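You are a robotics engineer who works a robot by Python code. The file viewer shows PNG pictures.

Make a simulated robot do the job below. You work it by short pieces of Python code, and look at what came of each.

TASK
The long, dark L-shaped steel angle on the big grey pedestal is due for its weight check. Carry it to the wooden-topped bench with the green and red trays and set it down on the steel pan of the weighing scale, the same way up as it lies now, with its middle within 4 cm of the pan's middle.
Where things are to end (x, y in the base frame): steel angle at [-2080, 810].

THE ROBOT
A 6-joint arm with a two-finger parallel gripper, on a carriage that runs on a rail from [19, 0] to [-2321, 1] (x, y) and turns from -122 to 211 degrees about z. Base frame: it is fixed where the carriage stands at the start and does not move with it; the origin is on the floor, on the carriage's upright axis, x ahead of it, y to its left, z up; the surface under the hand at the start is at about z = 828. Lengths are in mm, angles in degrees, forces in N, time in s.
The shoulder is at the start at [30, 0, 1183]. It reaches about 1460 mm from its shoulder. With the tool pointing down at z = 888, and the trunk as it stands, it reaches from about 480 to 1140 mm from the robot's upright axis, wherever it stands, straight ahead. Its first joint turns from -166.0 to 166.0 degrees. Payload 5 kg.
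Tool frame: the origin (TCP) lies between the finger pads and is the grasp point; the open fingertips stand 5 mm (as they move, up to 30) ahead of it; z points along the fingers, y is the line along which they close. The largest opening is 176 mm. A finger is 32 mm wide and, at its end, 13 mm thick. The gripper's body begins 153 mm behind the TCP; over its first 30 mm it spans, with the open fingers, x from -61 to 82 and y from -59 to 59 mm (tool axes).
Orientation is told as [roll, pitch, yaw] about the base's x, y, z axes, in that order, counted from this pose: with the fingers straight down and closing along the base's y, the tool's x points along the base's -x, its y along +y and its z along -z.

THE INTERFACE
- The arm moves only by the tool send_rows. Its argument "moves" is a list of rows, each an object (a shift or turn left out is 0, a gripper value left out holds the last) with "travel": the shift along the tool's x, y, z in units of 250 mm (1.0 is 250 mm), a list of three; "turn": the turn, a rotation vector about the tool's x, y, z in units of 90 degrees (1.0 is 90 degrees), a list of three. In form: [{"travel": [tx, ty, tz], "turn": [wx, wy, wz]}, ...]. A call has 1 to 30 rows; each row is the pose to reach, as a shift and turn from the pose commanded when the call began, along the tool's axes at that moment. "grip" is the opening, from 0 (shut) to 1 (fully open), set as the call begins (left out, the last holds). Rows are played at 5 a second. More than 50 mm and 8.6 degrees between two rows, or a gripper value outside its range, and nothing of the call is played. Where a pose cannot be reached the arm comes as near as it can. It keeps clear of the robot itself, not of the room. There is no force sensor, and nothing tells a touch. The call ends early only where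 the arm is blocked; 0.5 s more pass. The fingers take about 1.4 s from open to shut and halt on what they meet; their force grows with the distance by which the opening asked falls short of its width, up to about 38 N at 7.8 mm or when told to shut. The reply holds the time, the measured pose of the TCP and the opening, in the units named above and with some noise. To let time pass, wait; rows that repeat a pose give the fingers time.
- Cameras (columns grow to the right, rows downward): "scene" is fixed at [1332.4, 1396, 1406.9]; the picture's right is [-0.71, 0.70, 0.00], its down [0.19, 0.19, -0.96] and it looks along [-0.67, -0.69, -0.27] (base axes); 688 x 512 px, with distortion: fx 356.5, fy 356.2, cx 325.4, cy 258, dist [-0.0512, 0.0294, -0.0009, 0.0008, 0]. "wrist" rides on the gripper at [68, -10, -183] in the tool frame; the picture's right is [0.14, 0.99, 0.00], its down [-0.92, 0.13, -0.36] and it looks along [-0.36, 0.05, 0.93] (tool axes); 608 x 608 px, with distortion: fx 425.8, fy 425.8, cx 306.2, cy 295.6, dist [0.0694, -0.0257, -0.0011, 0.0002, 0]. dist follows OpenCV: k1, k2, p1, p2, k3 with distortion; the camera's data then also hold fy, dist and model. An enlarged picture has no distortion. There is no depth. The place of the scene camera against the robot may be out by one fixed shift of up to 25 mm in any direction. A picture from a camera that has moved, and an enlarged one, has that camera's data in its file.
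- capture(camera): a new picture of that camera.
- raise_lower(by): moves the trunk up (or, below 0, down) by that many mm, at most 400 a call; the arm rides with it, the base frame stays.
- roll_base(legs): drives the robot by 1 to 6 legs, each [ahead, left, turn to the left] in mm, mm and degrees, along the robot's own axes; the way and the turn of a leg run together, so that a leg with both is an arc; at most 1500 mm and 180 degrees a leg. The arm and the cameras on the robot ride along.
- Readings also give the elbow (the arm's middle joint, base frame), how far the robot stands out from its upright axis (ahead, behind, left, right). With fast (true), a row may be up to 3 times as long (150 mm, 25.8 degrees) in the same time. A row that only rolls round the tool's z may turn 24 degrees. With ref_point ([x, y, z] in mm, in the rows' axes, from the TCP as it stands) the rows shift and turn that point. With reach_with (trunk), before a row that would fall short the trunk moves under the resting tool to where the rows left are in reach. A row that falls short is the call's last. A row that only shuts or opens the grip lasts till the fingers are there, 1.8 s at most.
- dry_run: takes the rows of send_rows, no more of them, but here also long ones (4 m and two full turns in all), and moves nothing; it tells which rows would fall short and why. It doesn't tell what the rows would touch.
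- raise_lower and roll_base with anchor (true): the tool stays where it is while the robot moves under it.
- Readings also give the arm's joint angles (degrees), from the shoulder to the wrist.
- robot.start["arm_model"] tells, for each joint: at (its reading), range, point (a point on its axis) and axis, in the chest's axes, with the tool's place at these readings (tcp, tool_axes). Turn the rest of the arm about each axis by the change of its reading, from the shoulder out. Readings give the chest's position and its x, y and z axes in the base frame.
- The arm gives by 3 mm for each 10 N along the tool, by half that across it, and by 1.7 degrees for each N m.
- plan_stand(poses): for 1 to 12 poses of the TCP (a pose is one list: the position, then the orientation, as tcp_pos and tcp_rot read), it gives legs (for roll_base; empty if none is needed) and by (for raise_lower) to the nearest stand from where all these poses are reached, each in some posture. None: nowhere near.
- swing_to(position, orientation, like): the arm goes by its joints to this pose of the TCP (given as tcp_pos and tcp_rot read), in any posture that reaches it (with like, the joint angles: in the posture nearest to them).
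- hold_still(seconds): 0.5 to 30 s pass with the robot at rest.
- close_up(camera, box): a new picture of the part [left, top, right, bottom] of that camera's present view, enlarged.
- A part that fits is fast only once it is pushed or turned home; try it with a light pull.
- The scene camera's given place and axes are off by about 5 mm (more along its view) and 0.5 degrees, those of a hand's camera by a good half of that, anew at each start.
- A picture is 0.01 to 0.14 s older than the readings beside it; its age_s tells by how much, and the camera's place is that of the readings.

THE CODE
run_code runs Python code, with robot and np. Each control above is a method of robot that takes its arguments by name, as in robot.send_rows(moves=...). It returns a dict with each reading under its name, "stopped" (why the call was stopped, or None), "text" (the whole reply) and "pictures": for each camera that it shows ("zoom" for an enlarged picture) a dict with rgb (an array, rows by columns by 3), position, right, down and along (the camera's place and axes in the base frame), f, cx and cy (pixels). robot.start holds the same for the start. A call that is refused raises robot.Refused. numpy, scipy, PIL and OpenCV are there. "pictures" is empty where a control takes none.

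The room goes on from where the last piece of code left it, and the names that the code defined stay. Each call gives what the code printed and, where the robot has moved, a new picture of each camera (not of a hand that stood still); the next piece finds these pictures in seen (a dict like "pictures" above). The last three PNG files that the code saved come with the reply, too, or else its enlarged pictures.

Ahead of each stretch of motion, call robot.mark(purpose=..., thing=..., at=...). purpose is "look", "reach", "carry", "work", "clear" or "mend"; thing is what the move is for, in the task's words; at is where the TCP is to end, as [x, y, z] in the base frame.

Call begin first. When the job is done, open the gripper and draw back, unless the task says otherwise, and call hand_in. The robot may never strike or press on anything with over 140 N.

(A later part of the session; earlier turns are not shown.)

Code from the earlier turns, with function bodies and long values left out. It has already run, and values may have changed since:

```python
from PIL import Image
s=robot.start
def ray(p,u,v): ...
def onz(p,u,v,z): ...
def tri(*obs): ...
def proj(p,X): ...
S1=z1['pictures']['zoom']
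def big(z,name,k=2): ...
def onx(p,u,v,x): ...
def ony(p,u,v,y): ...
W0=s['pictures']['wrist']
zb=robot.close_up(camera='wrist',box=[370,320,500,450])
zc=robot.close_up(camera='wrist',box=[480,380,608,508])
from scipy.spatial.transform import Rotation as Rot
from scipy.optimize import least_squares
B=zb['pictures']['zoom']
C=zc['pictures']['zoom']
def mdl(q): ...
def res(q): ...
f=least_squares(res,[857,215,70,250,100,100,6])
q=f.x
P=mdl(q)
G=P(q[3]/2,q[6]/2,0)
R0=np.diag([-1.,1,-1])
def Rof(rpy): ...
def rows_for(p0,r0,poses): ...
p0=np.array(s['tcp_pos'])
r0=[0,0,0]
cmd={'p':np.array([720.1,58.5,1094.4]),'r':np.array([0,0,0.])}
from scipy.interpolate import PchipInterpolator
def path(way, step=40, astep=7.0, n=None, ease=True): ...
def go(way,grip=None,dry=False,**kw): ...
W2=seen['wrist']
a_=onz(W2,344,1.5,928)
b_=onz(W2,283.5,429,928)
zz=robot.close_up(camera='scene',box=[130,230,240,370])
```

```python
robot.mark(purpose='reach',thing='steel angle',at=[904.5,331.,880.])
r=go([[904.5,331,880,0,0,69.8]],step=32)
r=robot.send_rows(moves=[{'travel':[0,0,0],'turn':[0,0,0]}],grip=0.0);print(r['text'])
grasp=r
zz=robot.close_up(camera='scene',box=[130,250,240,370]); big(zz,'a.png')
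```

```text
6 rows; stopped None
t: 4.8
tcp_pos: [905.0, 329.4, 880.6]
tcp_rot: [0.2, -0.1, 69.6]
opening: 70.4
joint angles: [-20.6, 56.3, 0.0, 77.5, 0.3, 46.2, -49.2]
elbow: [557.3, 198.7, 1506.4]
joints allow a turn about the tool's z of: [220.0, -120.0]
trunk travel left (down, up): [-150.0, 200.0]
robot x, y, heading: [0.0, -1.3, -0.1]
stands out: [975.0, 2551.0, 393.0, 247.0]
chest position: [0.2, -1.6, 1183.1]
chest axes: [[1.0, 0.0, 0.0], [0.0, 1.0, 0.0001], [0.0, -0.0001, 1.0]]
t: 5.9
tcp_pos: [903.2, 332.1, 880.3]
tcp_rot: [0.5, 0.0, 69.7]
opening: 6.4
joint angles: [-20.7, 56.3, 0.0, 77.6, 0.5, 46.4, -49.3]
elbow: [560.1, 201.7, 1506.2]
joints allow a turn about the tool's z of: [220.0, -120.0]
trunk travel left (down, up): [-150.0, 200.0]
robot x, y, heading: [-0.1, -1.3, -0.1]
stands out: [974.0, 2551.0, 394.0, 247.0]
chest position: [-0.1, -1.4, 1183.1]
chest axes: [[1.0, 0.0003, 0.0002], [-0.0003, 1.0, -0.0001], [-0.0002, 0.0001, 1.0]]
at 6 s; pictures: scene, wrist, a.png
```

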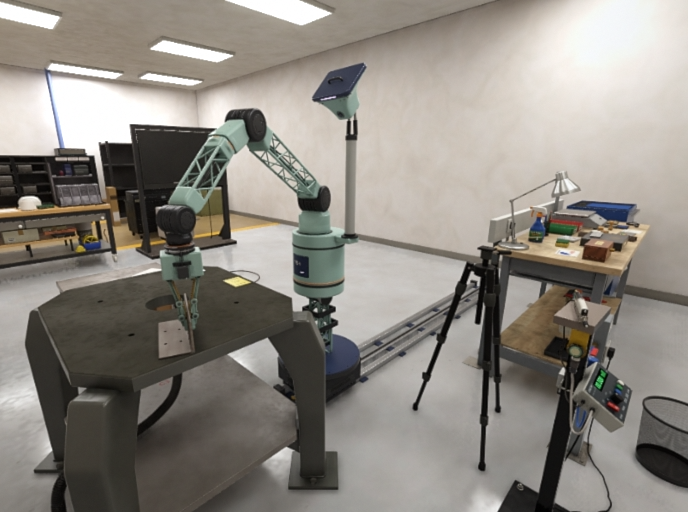

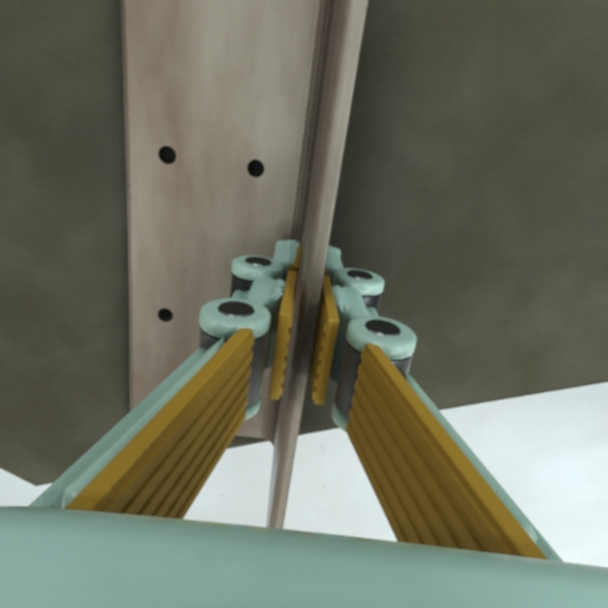

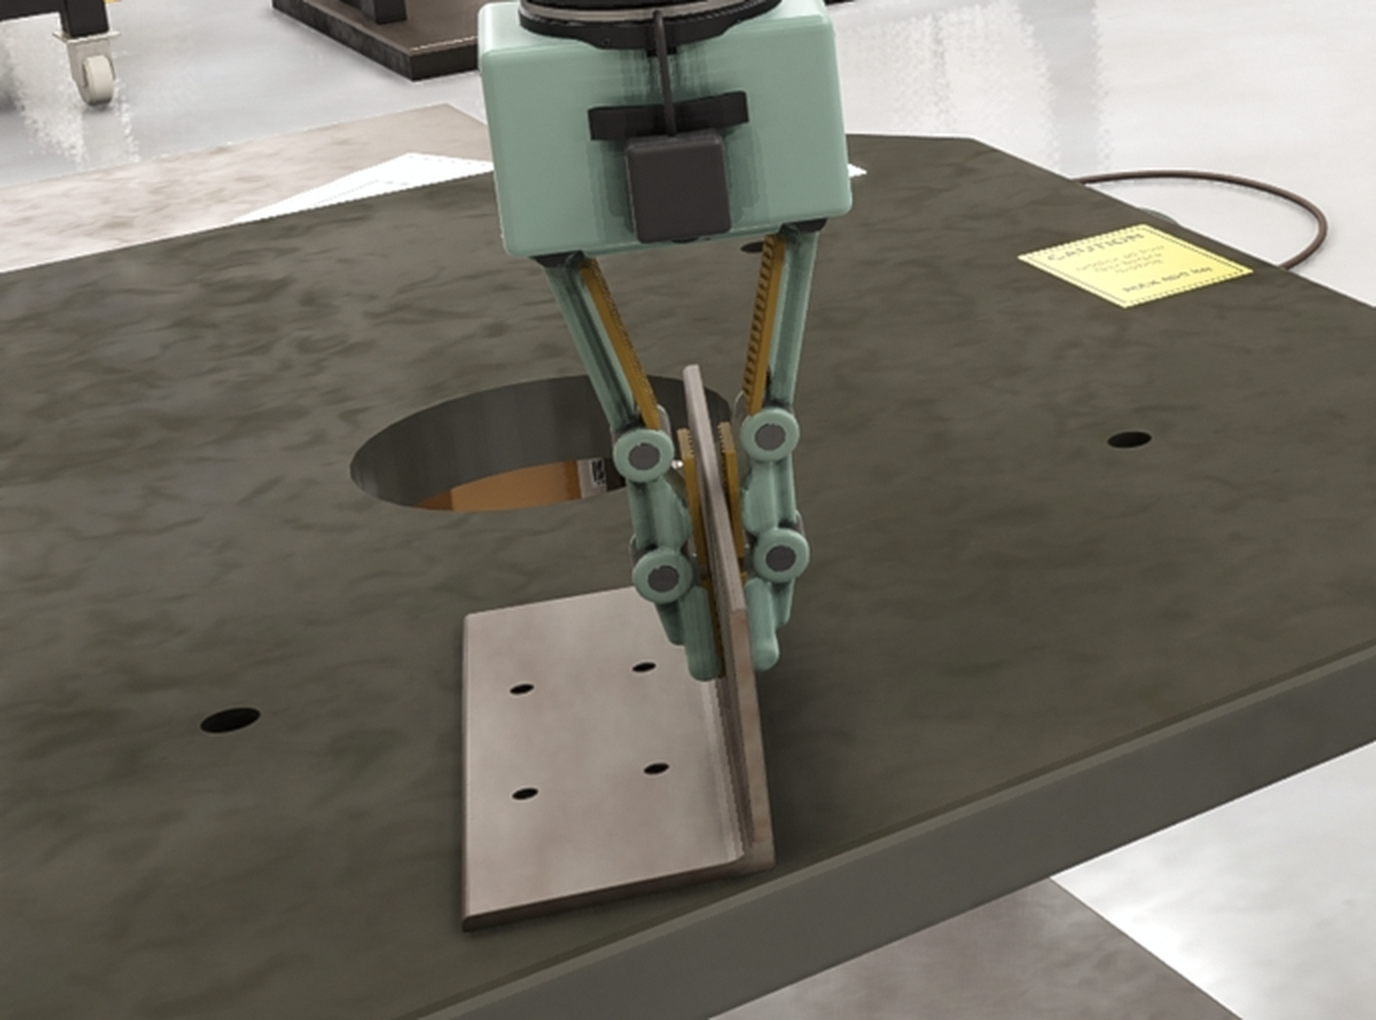

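```python
W3=seen['wrist']
robot.mark(purpose='carry',thing='steel angle',at=[904.5,331.,930.])
r=go([[904.5,331,930,0,0,69.8]],step=14)
zz=robot.close_up(camera='scene',box=[130,240,240,370]); big(zz,'a.png')
```

```text
6 rows; stopped None
t: 7.6
tcp_pos: [904.0, 330.1, 930.5]
tcp_rot: [0.0, 0.2, 69.7]
opening: 11.2
joint angles: [-20.7, 53.4, 0.0, 77.1, -0.2, 49.5, -48.9]
elbow: [542.2, 196.1, 1536.0]
joints allow a turn about the tool's z of: [220.0, -120.0]
trunk travel left (down, up): [-150.0, 200.0]
robot x, y, heading: [0.0, -1.3, -0.1]
stands out: [974.0, 2552.0, 394.0, 247.0]
chest position: [0.3, -1.5, 1183.1]
chest axes: [[1.0, 0.0, -0.0001], [0.0, 1.0, 0.0], [0.0001, 0.0, 1.0]]
at 8 s; pictures: scene, wrist, a.png
```

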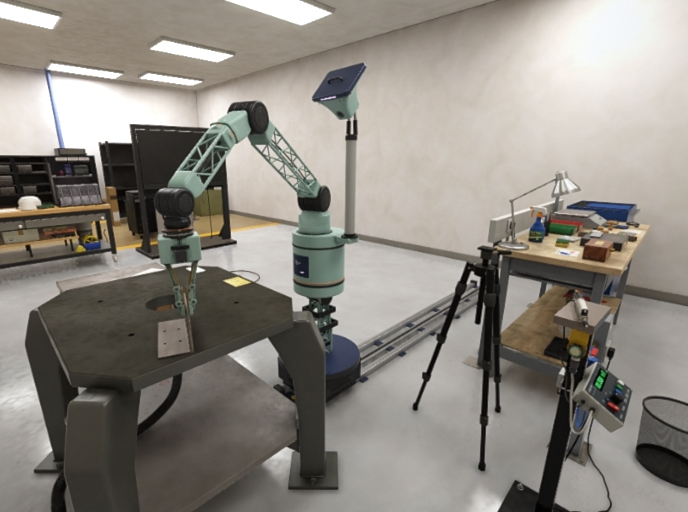

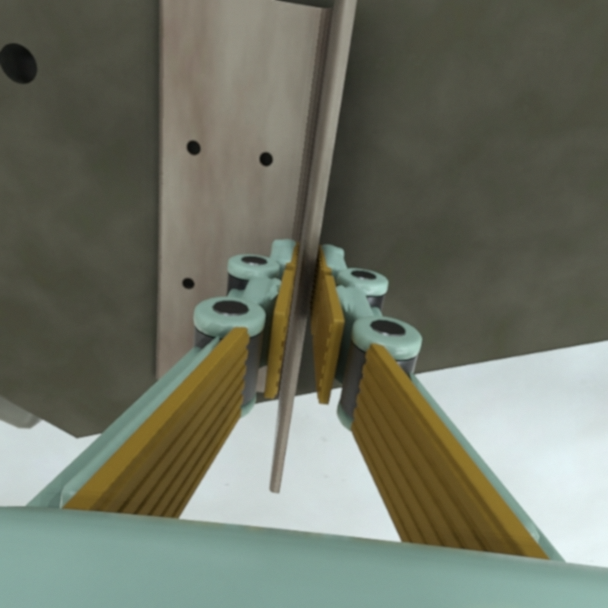

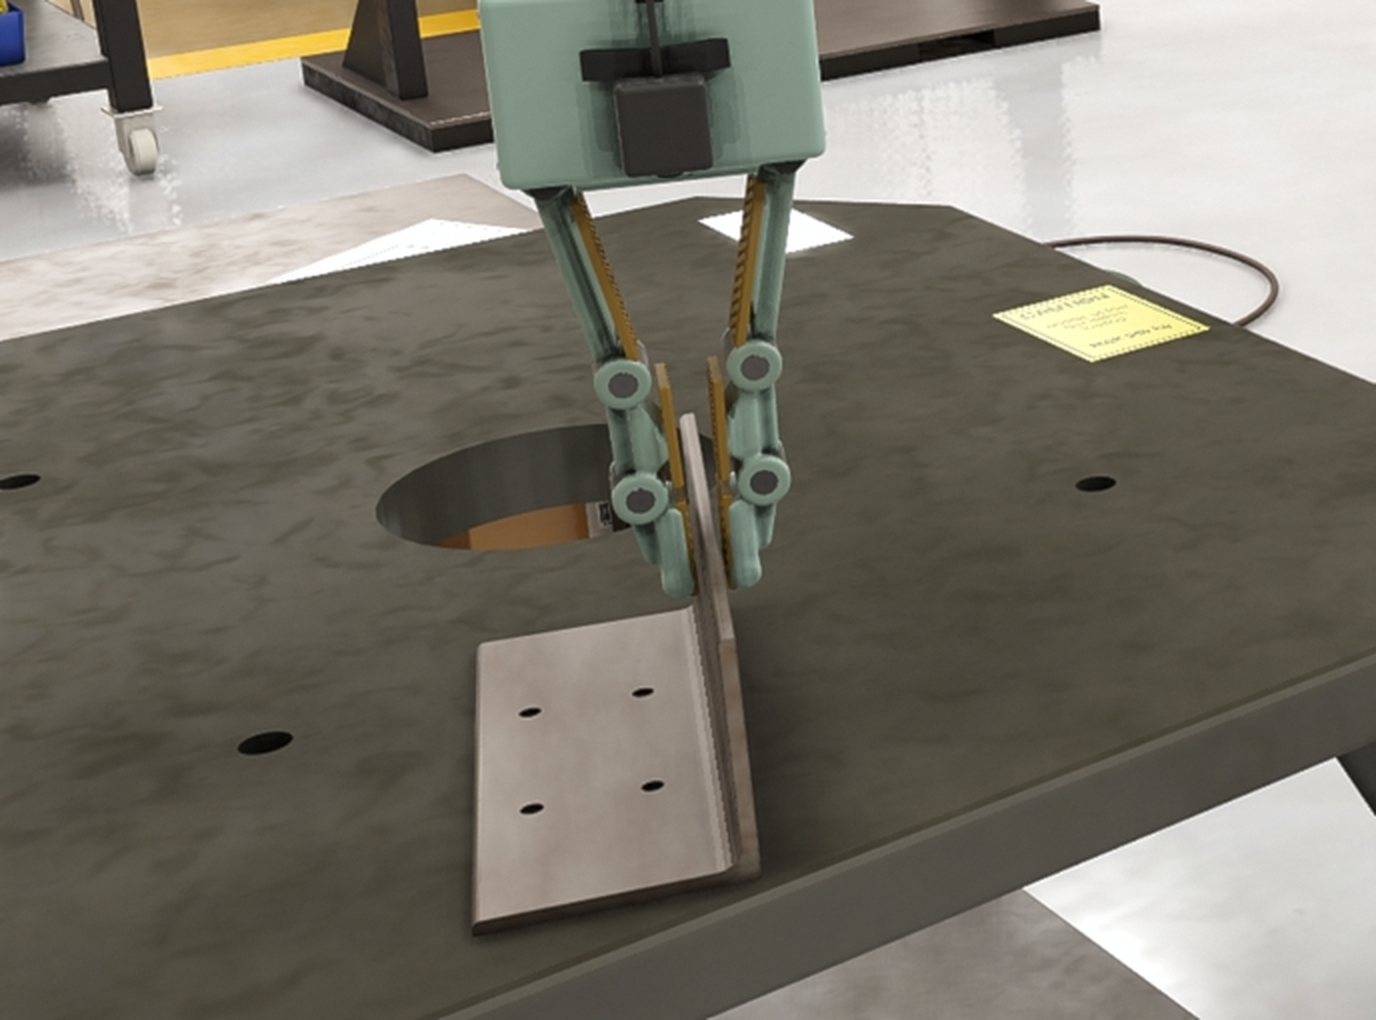

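```python
W4=seen['wrist']
za=robot.close_up(camera='scene',box=[165,285,210,330]); big(za,'a.png')
zb2=robot.close_up(camera='wrist',box=[210,220,410,420]); big(zb2,'b.png')
zc2=robot.close_up(camera='scene',box=[125,265,235,375]); 
a=np.concatenate([S1['rgb'][100:480,200:470],zc2['pictures']['zoom']['rgb'][100:480,200:470]],1)
Image.fromarray(a).resize((1350,950),Image.LANCZOS).save('c.png')
print(za['text'])
for w,pts in ((W2,[(213,150),(273,159),(261.5,271.5)]),(W3,[(167,155),(256,168),(165.5,314.5)]),(W4,[(193.5,147.5),(266,159),(188.5,283.5)])):
    print([onz(w,*p,832) for p in pts])
print(onz(W4,275,491,926),onz(W2,283.5,429,926))
```

```text
11.11 times; it has an f, cx and cy of its own
[array([961.5, 261.7, 832. ]), array([919.1, 277.2, 832. ]), array([950.4, 361.8, 832. ])]
[array([961.8, 262.7, 832. ]), array([919.4, 278.1, 832. ]), array([992.4, 346.6, 832. ])]
[array([962., 259., 832.]), array([919.9, 274.8, 832. ]), array([993.4, 343.2, 832. ])]
[950.1 446.2 926. ] [948.  450.3 926. ]
at 8 s; pictures: a.png, b.png, c.png
```

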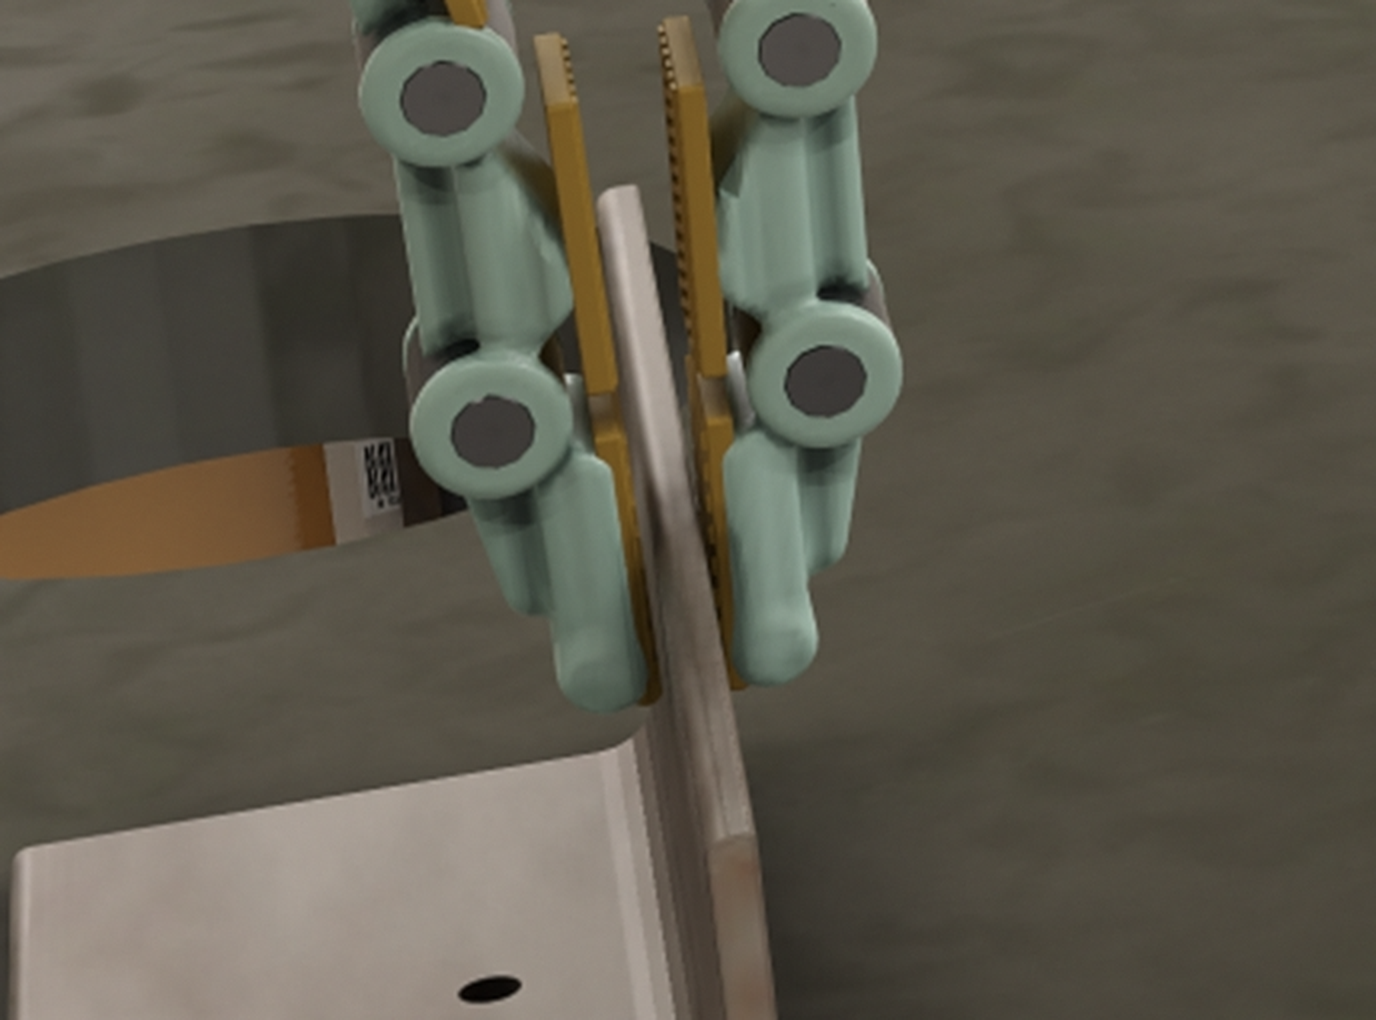

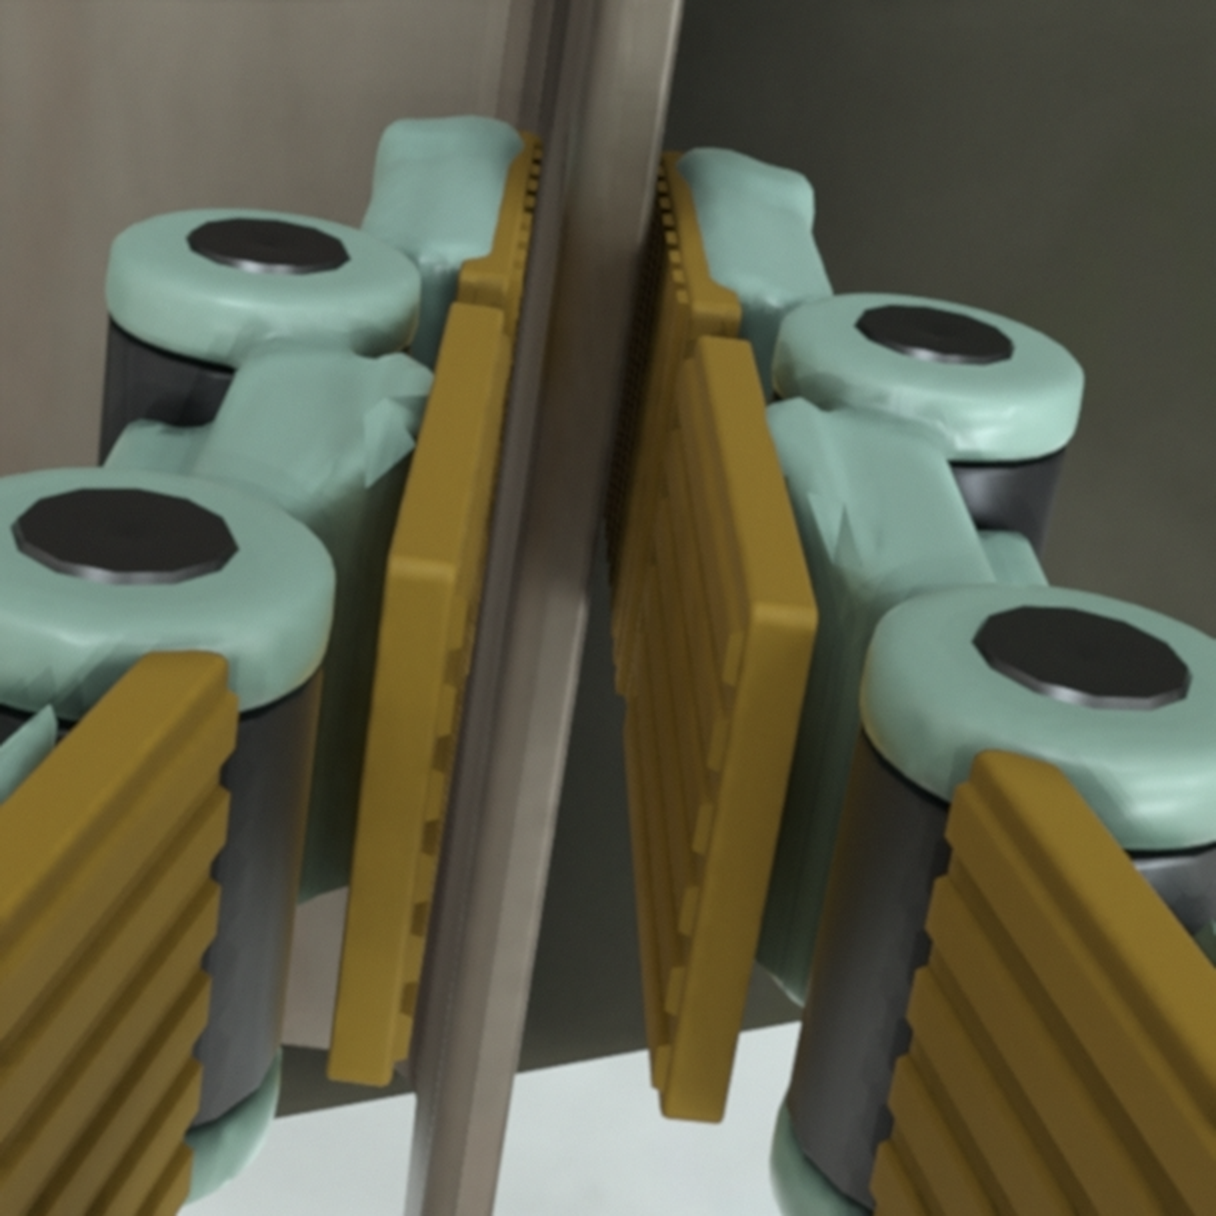

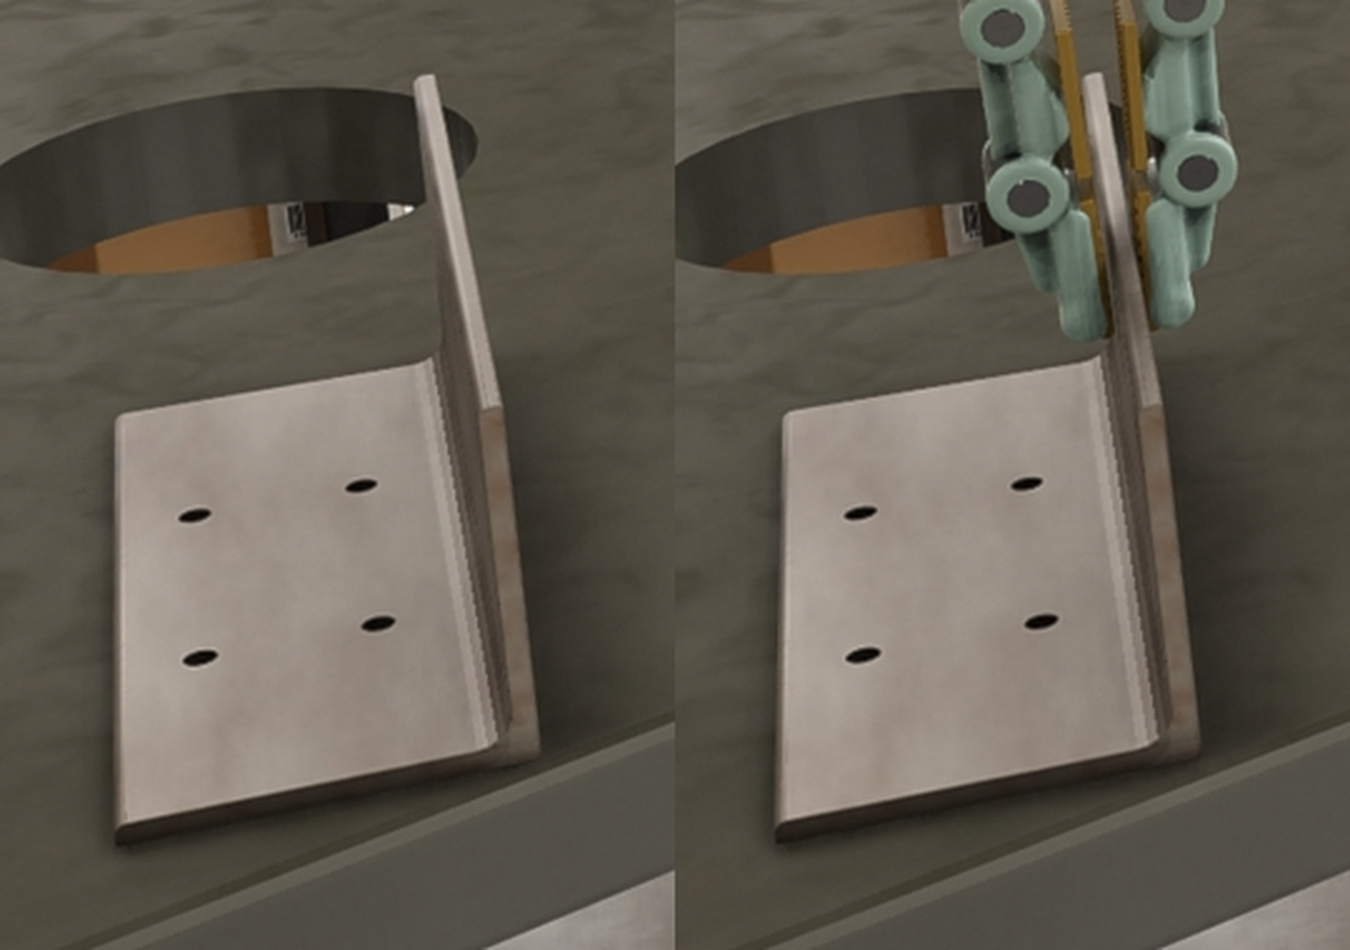

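```python
c=robot.capture(camera='wrist');print({k:v for k,v in c.items() if k!='pictures'})
print({k:v for k,v in r.items() if k not in('pictures','text')})
a=np.concatenate([W3['rgb'][200:440,190:430],W4['rgb'][200:440,190:430],c['pictures']['wrist']['rgb'][200:440,190:430]],1)
Image.fromarray(a).resize((1800,600),Image.LANCZOS).save('c.png')
print('thickness',np.linalg.norm(onz(W2,337.5,8,926)-onz(W2,349.5,9.5,926)))
print([m for m in dir(robot) if not m.startswith('_')])
```

```text
{'stopped': None, 'text': 'taken', 'taken': ''}
{'stopped': None, 't': 7.6, 'tcp_pos': [904.0, 330.1, 930.5], 'tcp_rot': [0.0, 0.2, 69.7], 'opening': 11.2, 'joint angles': [-20.7, 53.4, 0.0, 77.1, -0.2, 49.5, -48.9], 'elbow': [542.2, 196.1, 1536.0], "joints allow a turn about the tool's z of": [220.0, -120.0], 'trunk travel left (down, up)': [-150.0, 200.0], 'robot x, y, heading': [0.0, -1.3, -0.1], 'stands out': [974.0, 2552.0, 394.0, 247.0], 'chest position': [0.3, -1.5, 1183.1], 'chest axes': [[1.0, 0.0, -0.0001], [0.0, 1.0, 0.0], [0.0001, 0.0, 1.0]]}
thickness 5.850224141136602
['Refused', 'start']
at 8 s; pictures: c.png
```

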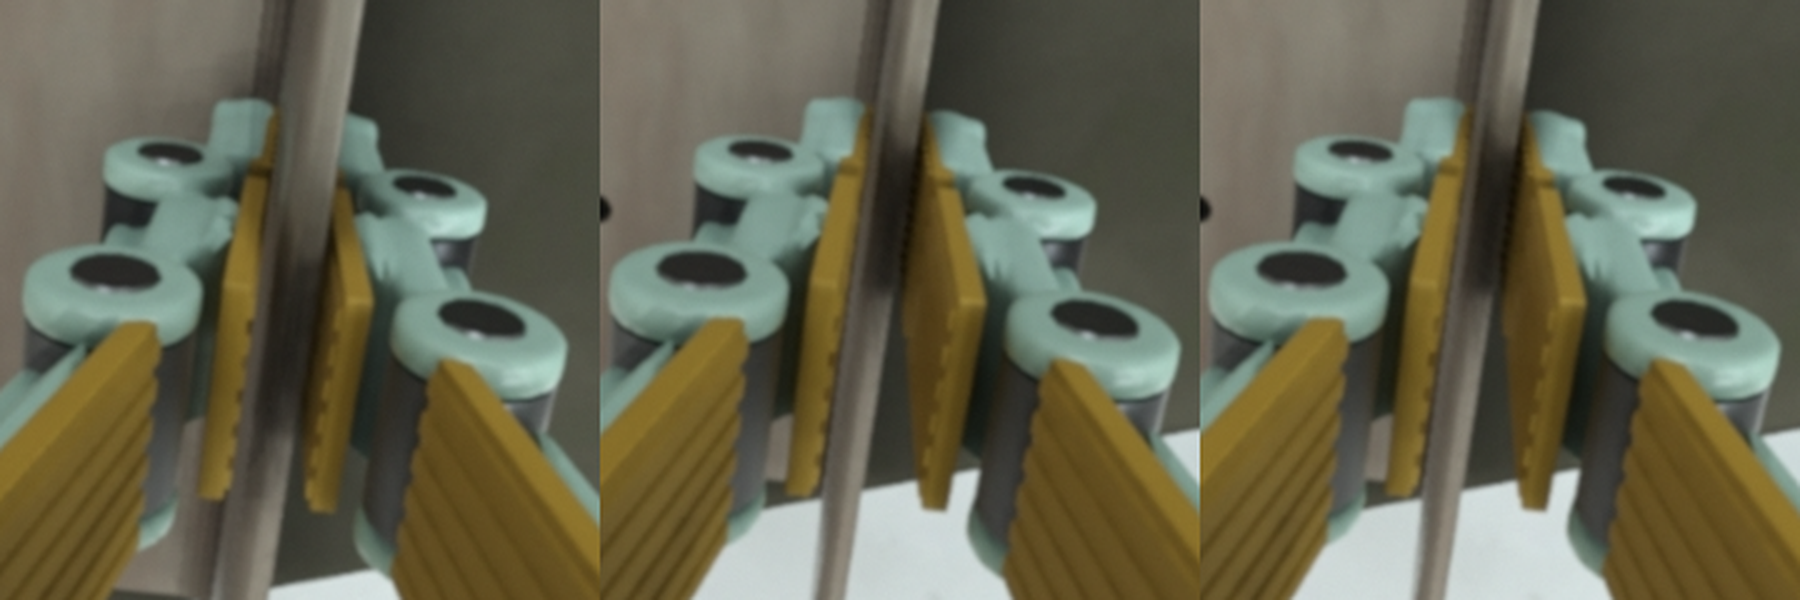

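```python
robot.mark(purpose='mend',thing='steel angle',at=[905.,328.,879.])
r=go([[905.0,328,879,0,0,69.6]],step=14,grip=0.2)
still={'travel':[0,0,0],'turn':[0,0,0]}
r=robot.send_rows(moves=[still]*3,grip=0.0);print(r['text'])
grasp=r
zz=robot.close_up(camera='scene',box=[165,295,210,345]); big(zz,'a.png')
```

```text
6 rows; stopped None
t: 9.3
tcp_pos: [906.3, 327.6, 878.8]
tcp_rot: [0.0, 0.1, 69.7]
opening: 35.3
joint angles: [-20.5, 56.3, 0.0, 77.6, -0.1, 46.1, -49.0]
elbow: [560.5, 198.6, 1503.7]
joints allow a turn about the tool's z of: [220.0, -120.0]
trunk travel left (down, up): [-150.0, 200.0]
robot x, y, heading: [0.0, -1.3, -0.1]
stands out: [975.0, 2552.0, 390.0, 247.0]
chest position: [0.1, -1.5, 1183.1]
chest axes: [[1.0, 0.0, 0.0001], [0.0, 1.0, 0.0], [-0.0001, 0.0, 1.0]]
t: 10.7
tcp_pos: [904.0, 326.7, 877.7]
tcp_rot: [0.3, 0.1, 69.6]
opening: 6.3
joint angles: [-20.5, 56.3, 0.0, 77.6, 0.1, 46.4, -49.2]
elbow: [560.5, 198.6, 1503.7]
joints allow a turn about the tool's z of: [220.0, -120.0]
trunk travel left (down, up): [-150.0, 200.0]
robot x, y, heading: [0.0, -1.3, -0.1]
stands out: [975.0, 2552.0, 391.0, 247.0]
chest position: [0.1, -1.5, 1183.1]
chest axes: [[1.0, 0.0001, 0.0001], [-0.0001, 1.0, 0.0], [-0.0001, 0.0, 1.0]]
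at 11 s; pictures: scene, wrist, a.png
```

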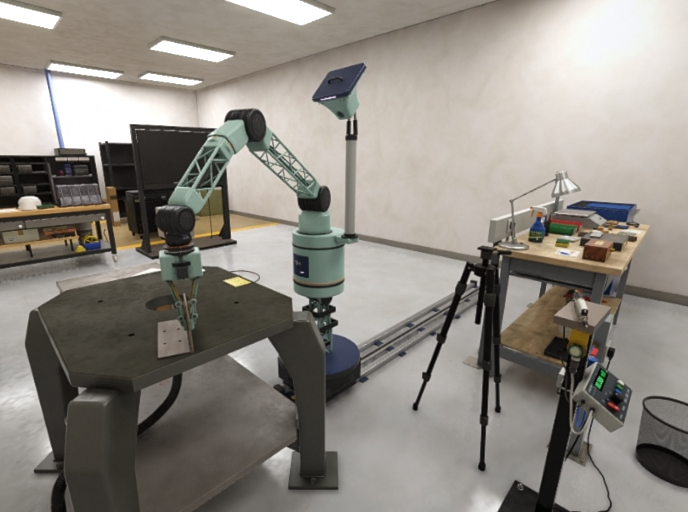

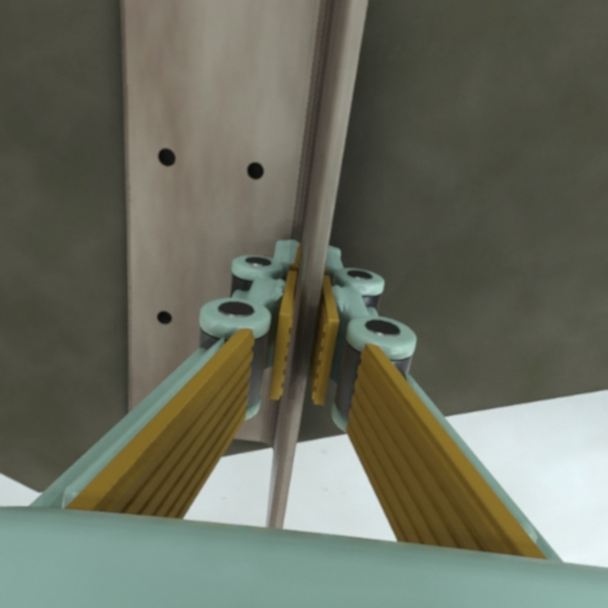

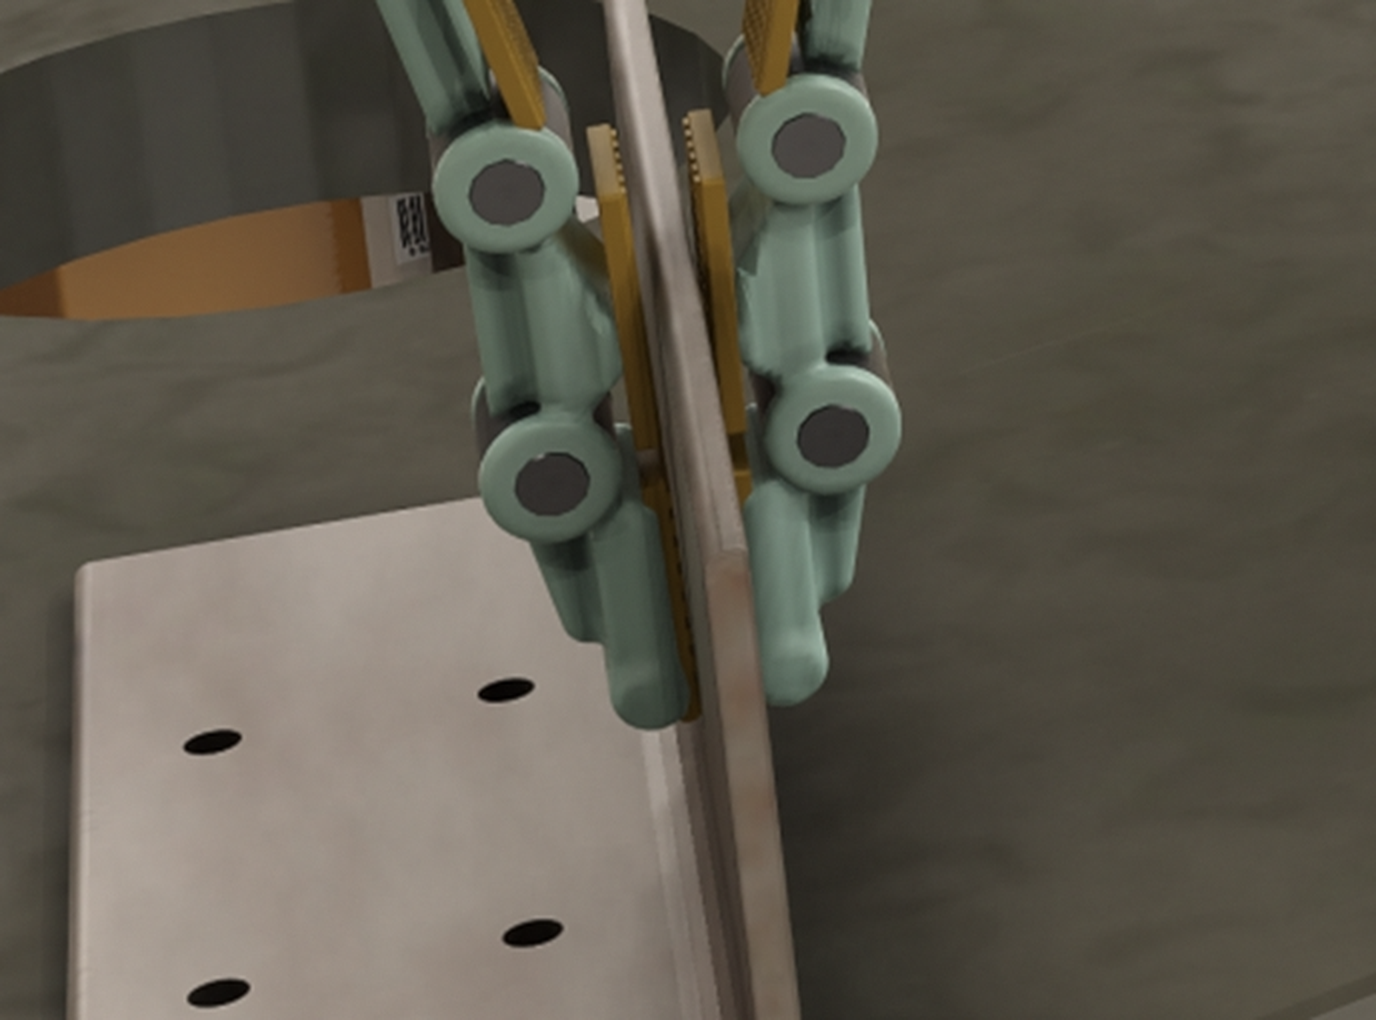

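```python
W5=seen['wrist']
robot.mark(purpose='carry',thing='steel angle',at=[905.,328.,914.])
r=go([[905,328,914,0,0,69.6]],step=8,grip=0.0)
zz=robot.close_up(camera='scene',box=[130,240,240,370]); big(zz,'a.png')
```

```text
7 rows; stopped None
t: 13.3
tcp_pos: [903.6, 327.3, 914.6]
tcp_rot: [0.6, 0.1, 69.5]
opening: 6.3
joint angles: [-20.5, 54.2, 0.0, 77.3, 0.3, 48.9, -49.2]
elbow: [547.6, 196.0, 1524.7]
joints allow a turn about the tool's z of: [220.0, -120.0]
trunk travel left (down, up): [-150.0, 200.0]
robot x, y, heading: [0.0, -1.3, -0.1]
stands out: [976.0, 2551.0, 390.0, 247.0]
chest position: [1.2, 0.3, 1184.0]
chest axes: [[1.0, 0.0, -0.0009], [0.0, 1.0, -0.0003], [0.0009, 0.0003, 1.0]]
at 13 s; pictures: scene, wrist, a.png
```

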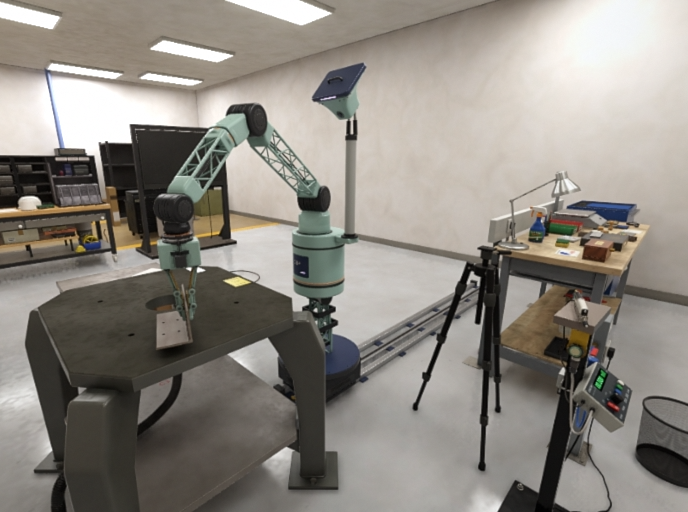

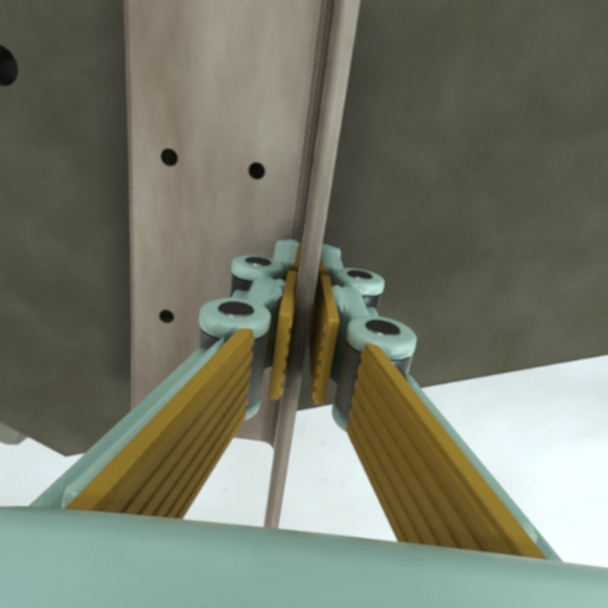

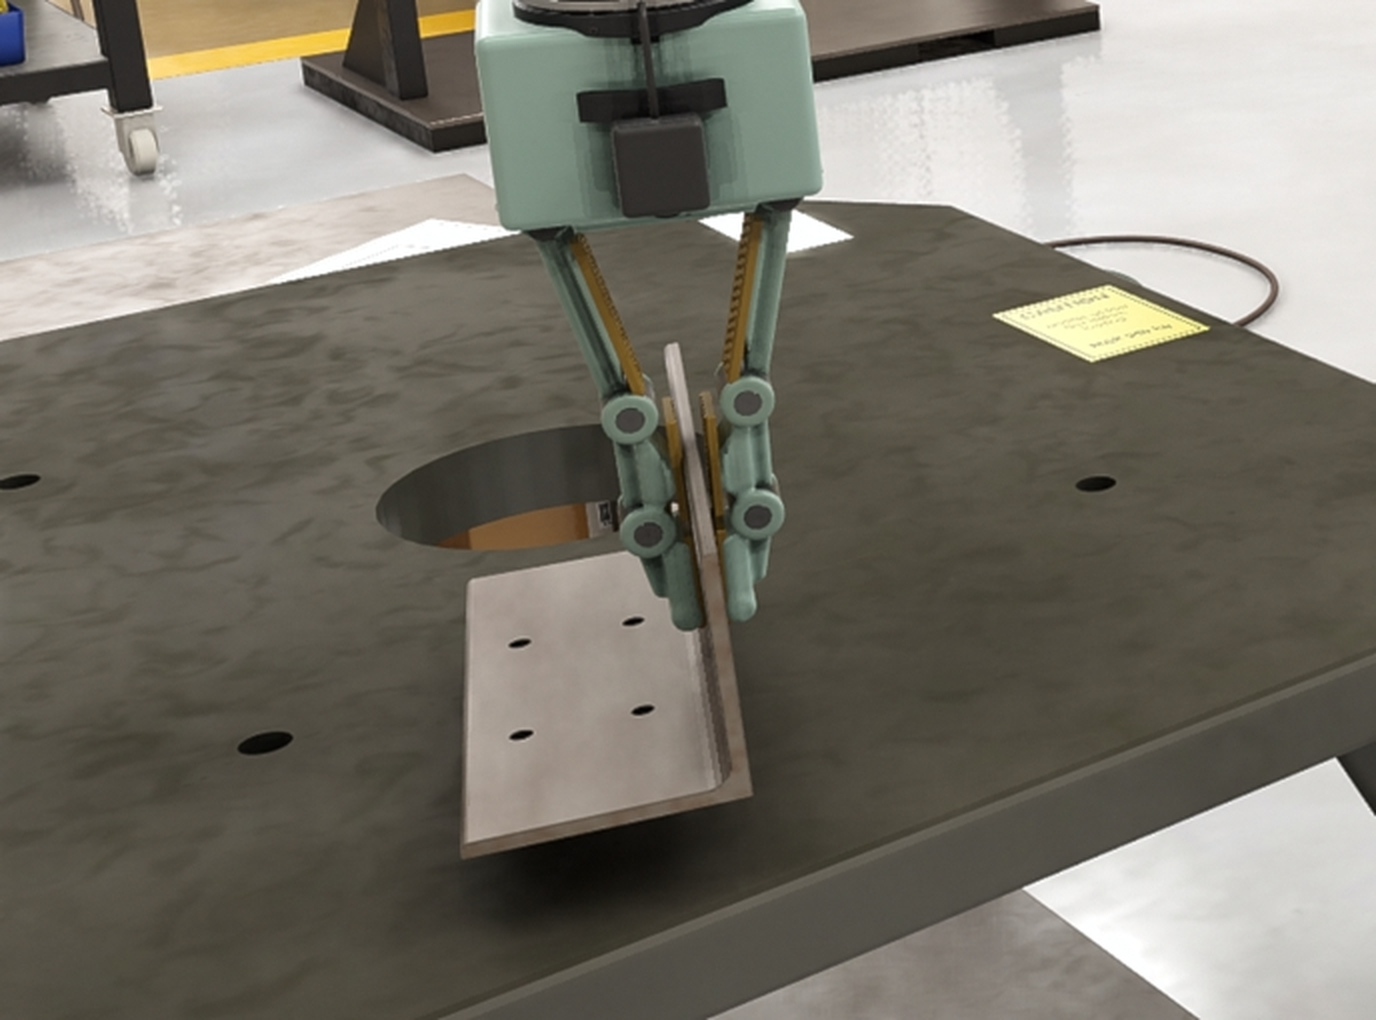

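```python
W6=seen['wrist']
az=np.radians(20)
way=[[895,325,1000,0,0,62],[740,270,1270,0,0,-5],[600*np.cos(az),600*np.sin(az),1470,0,0,-70]]
n,t=go(way,dry=True,step=38,astep=6.5);print(n,t)
if 'every row' in t and n<=30:
    robot.mark(purpose='carry',thing='steel angle',at=[564.,205.,1470.])
    r=go(way,step=38,astep=6.5,grip=0.0)
```

```text
25 would fall short: row 19, 20, 21, 22, 23, 24, 25 (row 19: the arm would meet the robot's body; short by 9.0 mm and 2.0 degrees; no clear posture reaches the last pose from here; it does with the tool turned by [14.0, 5.0, 0.0] degrees about the base axes; with reach_with the robot looks for a place from which the rows are in reach)
at 13 s; pictures: scene, wrist
```

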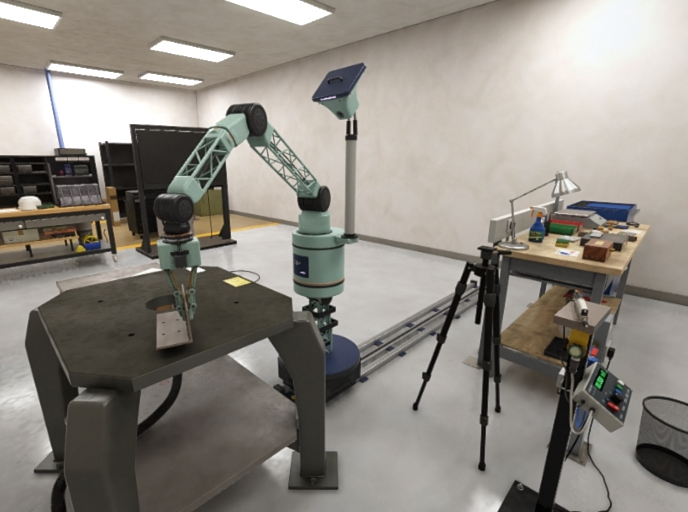

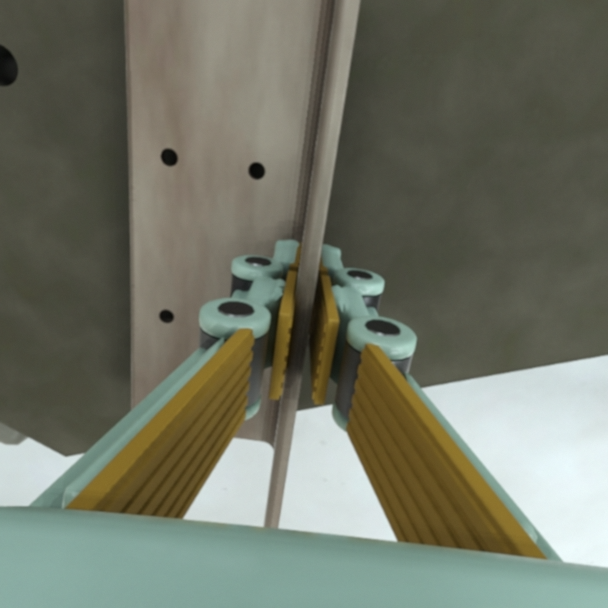

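```python
for azd,rad,z in [(0,600,1470),(0,640,1460),(10,640,1460),(10,680,1460),(20,680,1460),(20,720,1460),(20,760,1460)]:
    az=np.radians(azd); e=np.array([np.cos(az),np.sin(az)])
    yaw=azd-90
    end=[*(rad*e),z,0,0,yaw]
    mid=list((np.array([905,328,914,0,0,69.6])*0.42+np.array(end)*0.58)); mid[2]+=30
    way=[[897,323,1000,0,0,62],mid,end]
    print(azd,rad,z,go(way,dry=True,step=38,astep=6.5))
```

```text
0 600 1470 (28, 'every row is in reach')
0 640 1460 (28, 'every row is in reach')
10 640 1460 (27, 'every row is in reach')
10 680 1460 (27, 'every row is in reach')
20 680 1460 (25, "would fall short: row 22, 23, 24, 25 (row 22: the arm would meet the robot's body; short by 6.0 mm and 2.0 degrees; no clear posture reaches the last pose from here; it does with the tool turned by [-5.0, 14.0, 0.0] degrees about the base axes; with reach_with the robot looks for a place from which the rows are in reach)")
20 720 1460 (25, 'every row is in reach')
20 760 1460 (25, 'every row is in reach')
at 13 s; pictures: scene, wrist
```

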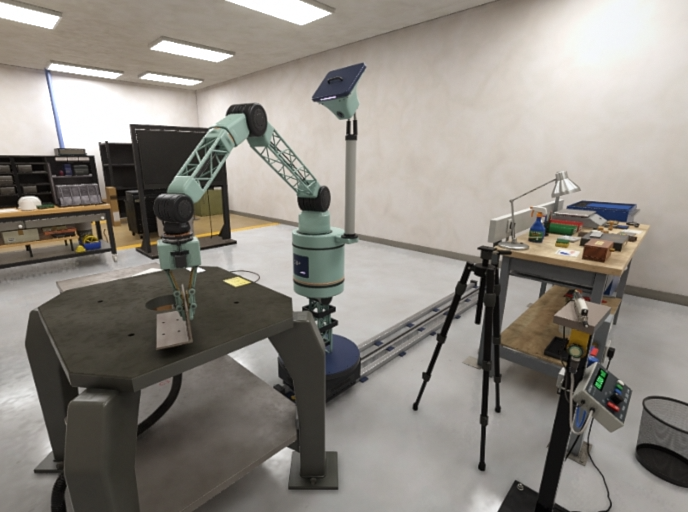

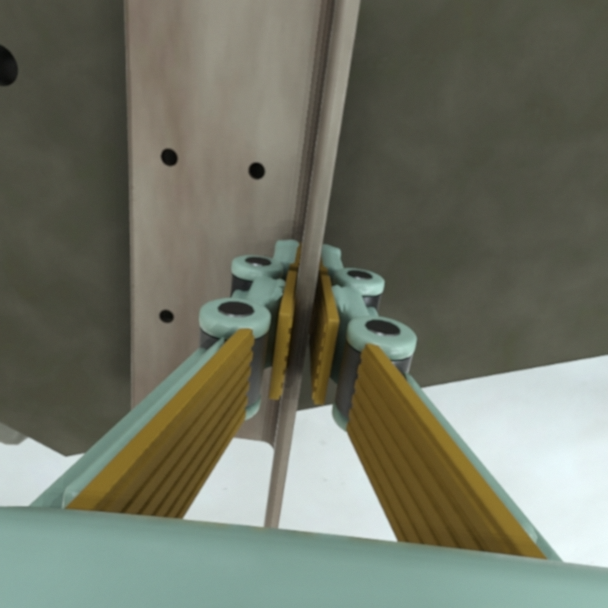

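```python
end=[660,0,1460,0,0,-90]
mid=list((np.array([905,328,914,0,0,69.6])*0.42+np.array(end)*0.58)); mid[2]+=30
way=[[897,323,1000,0,0,62],mid,end]
n,t=go(way,dry=True,step=38,astep=6.5);print(n,t)
if 'every row' in t and n<=30:
    robot.mark(purpose='carry',thing='steel angle',at=[660.,0.,1460.])
    r=go(way,step=38,astep=6.5,grip=0.0)
```

```text
28 every row is in reach
28 rows; stopped None
t: 19.8
tcp_pos: [660.6, -0.1, 1461.4]
tcp_rot: [1.0, -0.2, -90.0]
opening: 6.3
joint angles: [-0.1, 9.5, 0.0, 88.6, -0.2, 80.8, 90.1]
elbow: [182.9, 3.5, 1815.9]
joints allow a turn about the tool's z of: [80.0, -260.0]
trunk travel left (down, up): [-150.0, 200.0]
robot x, y, heading: [0.0, -1.3, -0.1]
stands out: [717.0, 2552.0, 341.0, 247.0]
chest position: [0.9, 0.0, 1184.0]
chest axes: [[1.0, -0.0001, -0.0006], [0.0001, 1.0, 0.0], [0.0006, 0.0, 1.0]]
at 20 s; pictures: scene, wrist
```

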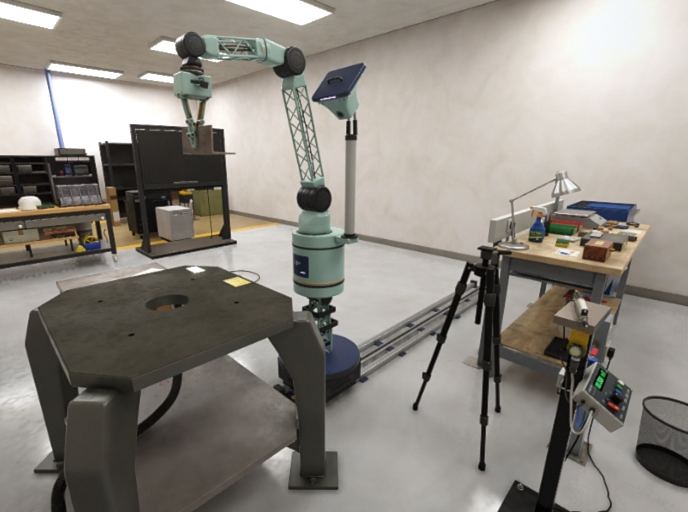

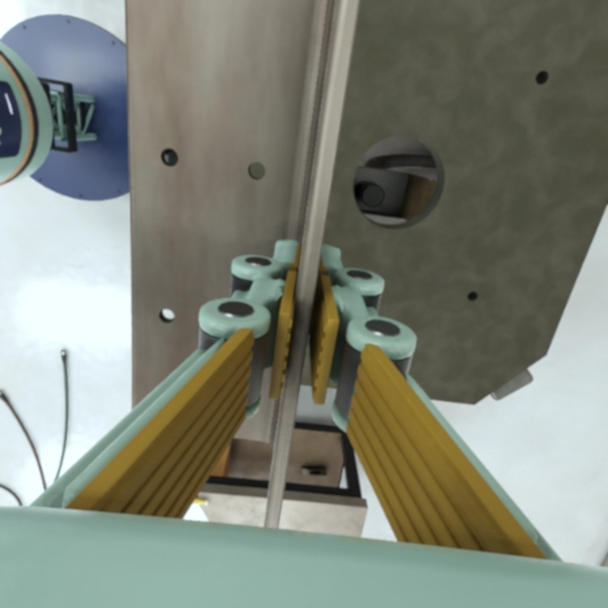

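```python
W7=seen['wrist']; r7=r
zc7=robot.close_up(camera='scene',box=[165,100,245,170]); big(zc7,'b.png')
robot.mark(purpose='carry',thing='steel angle',at=[-1420.,0.,1460.])
r=robot.roll_base(legs=[[-1040,0,0],[-1040,0,0]]);print(r['stopped'],r['text'])
zc8=robot.close_up(camera='scene',box=[380,90,620,260]); big(zc8,'a.png')
```

```text
None t: 30.7
tcp_pos: [-1418.4, -1.8, 1460.8]
tcp_rot: [-0.1, -0.1, -90.2]
opening: 6.3
joint angles: [0.0, 10.0, 0.0, 87.9, 0.0, 82.1, 90.0]
elbow: [-1888.1, -2.2, 1814.2]
trunk travel left (down, up): [-150.0, 200.0]
robot x, y, heading: [-2077.1, 0.5, -0.3]
stands out: [2327.0, 474.0, 342.0, 247.0]
chest position: [-2076.1, 0.7, 1183.1]
chest axes: [[1.0, -0.0045, -0.0008], [0.0045, 1.0, -0.0001], [0.0008, 0.0001, 1.0]]
at 31 s; pictures: scene, wrist, b.png, a.png
```

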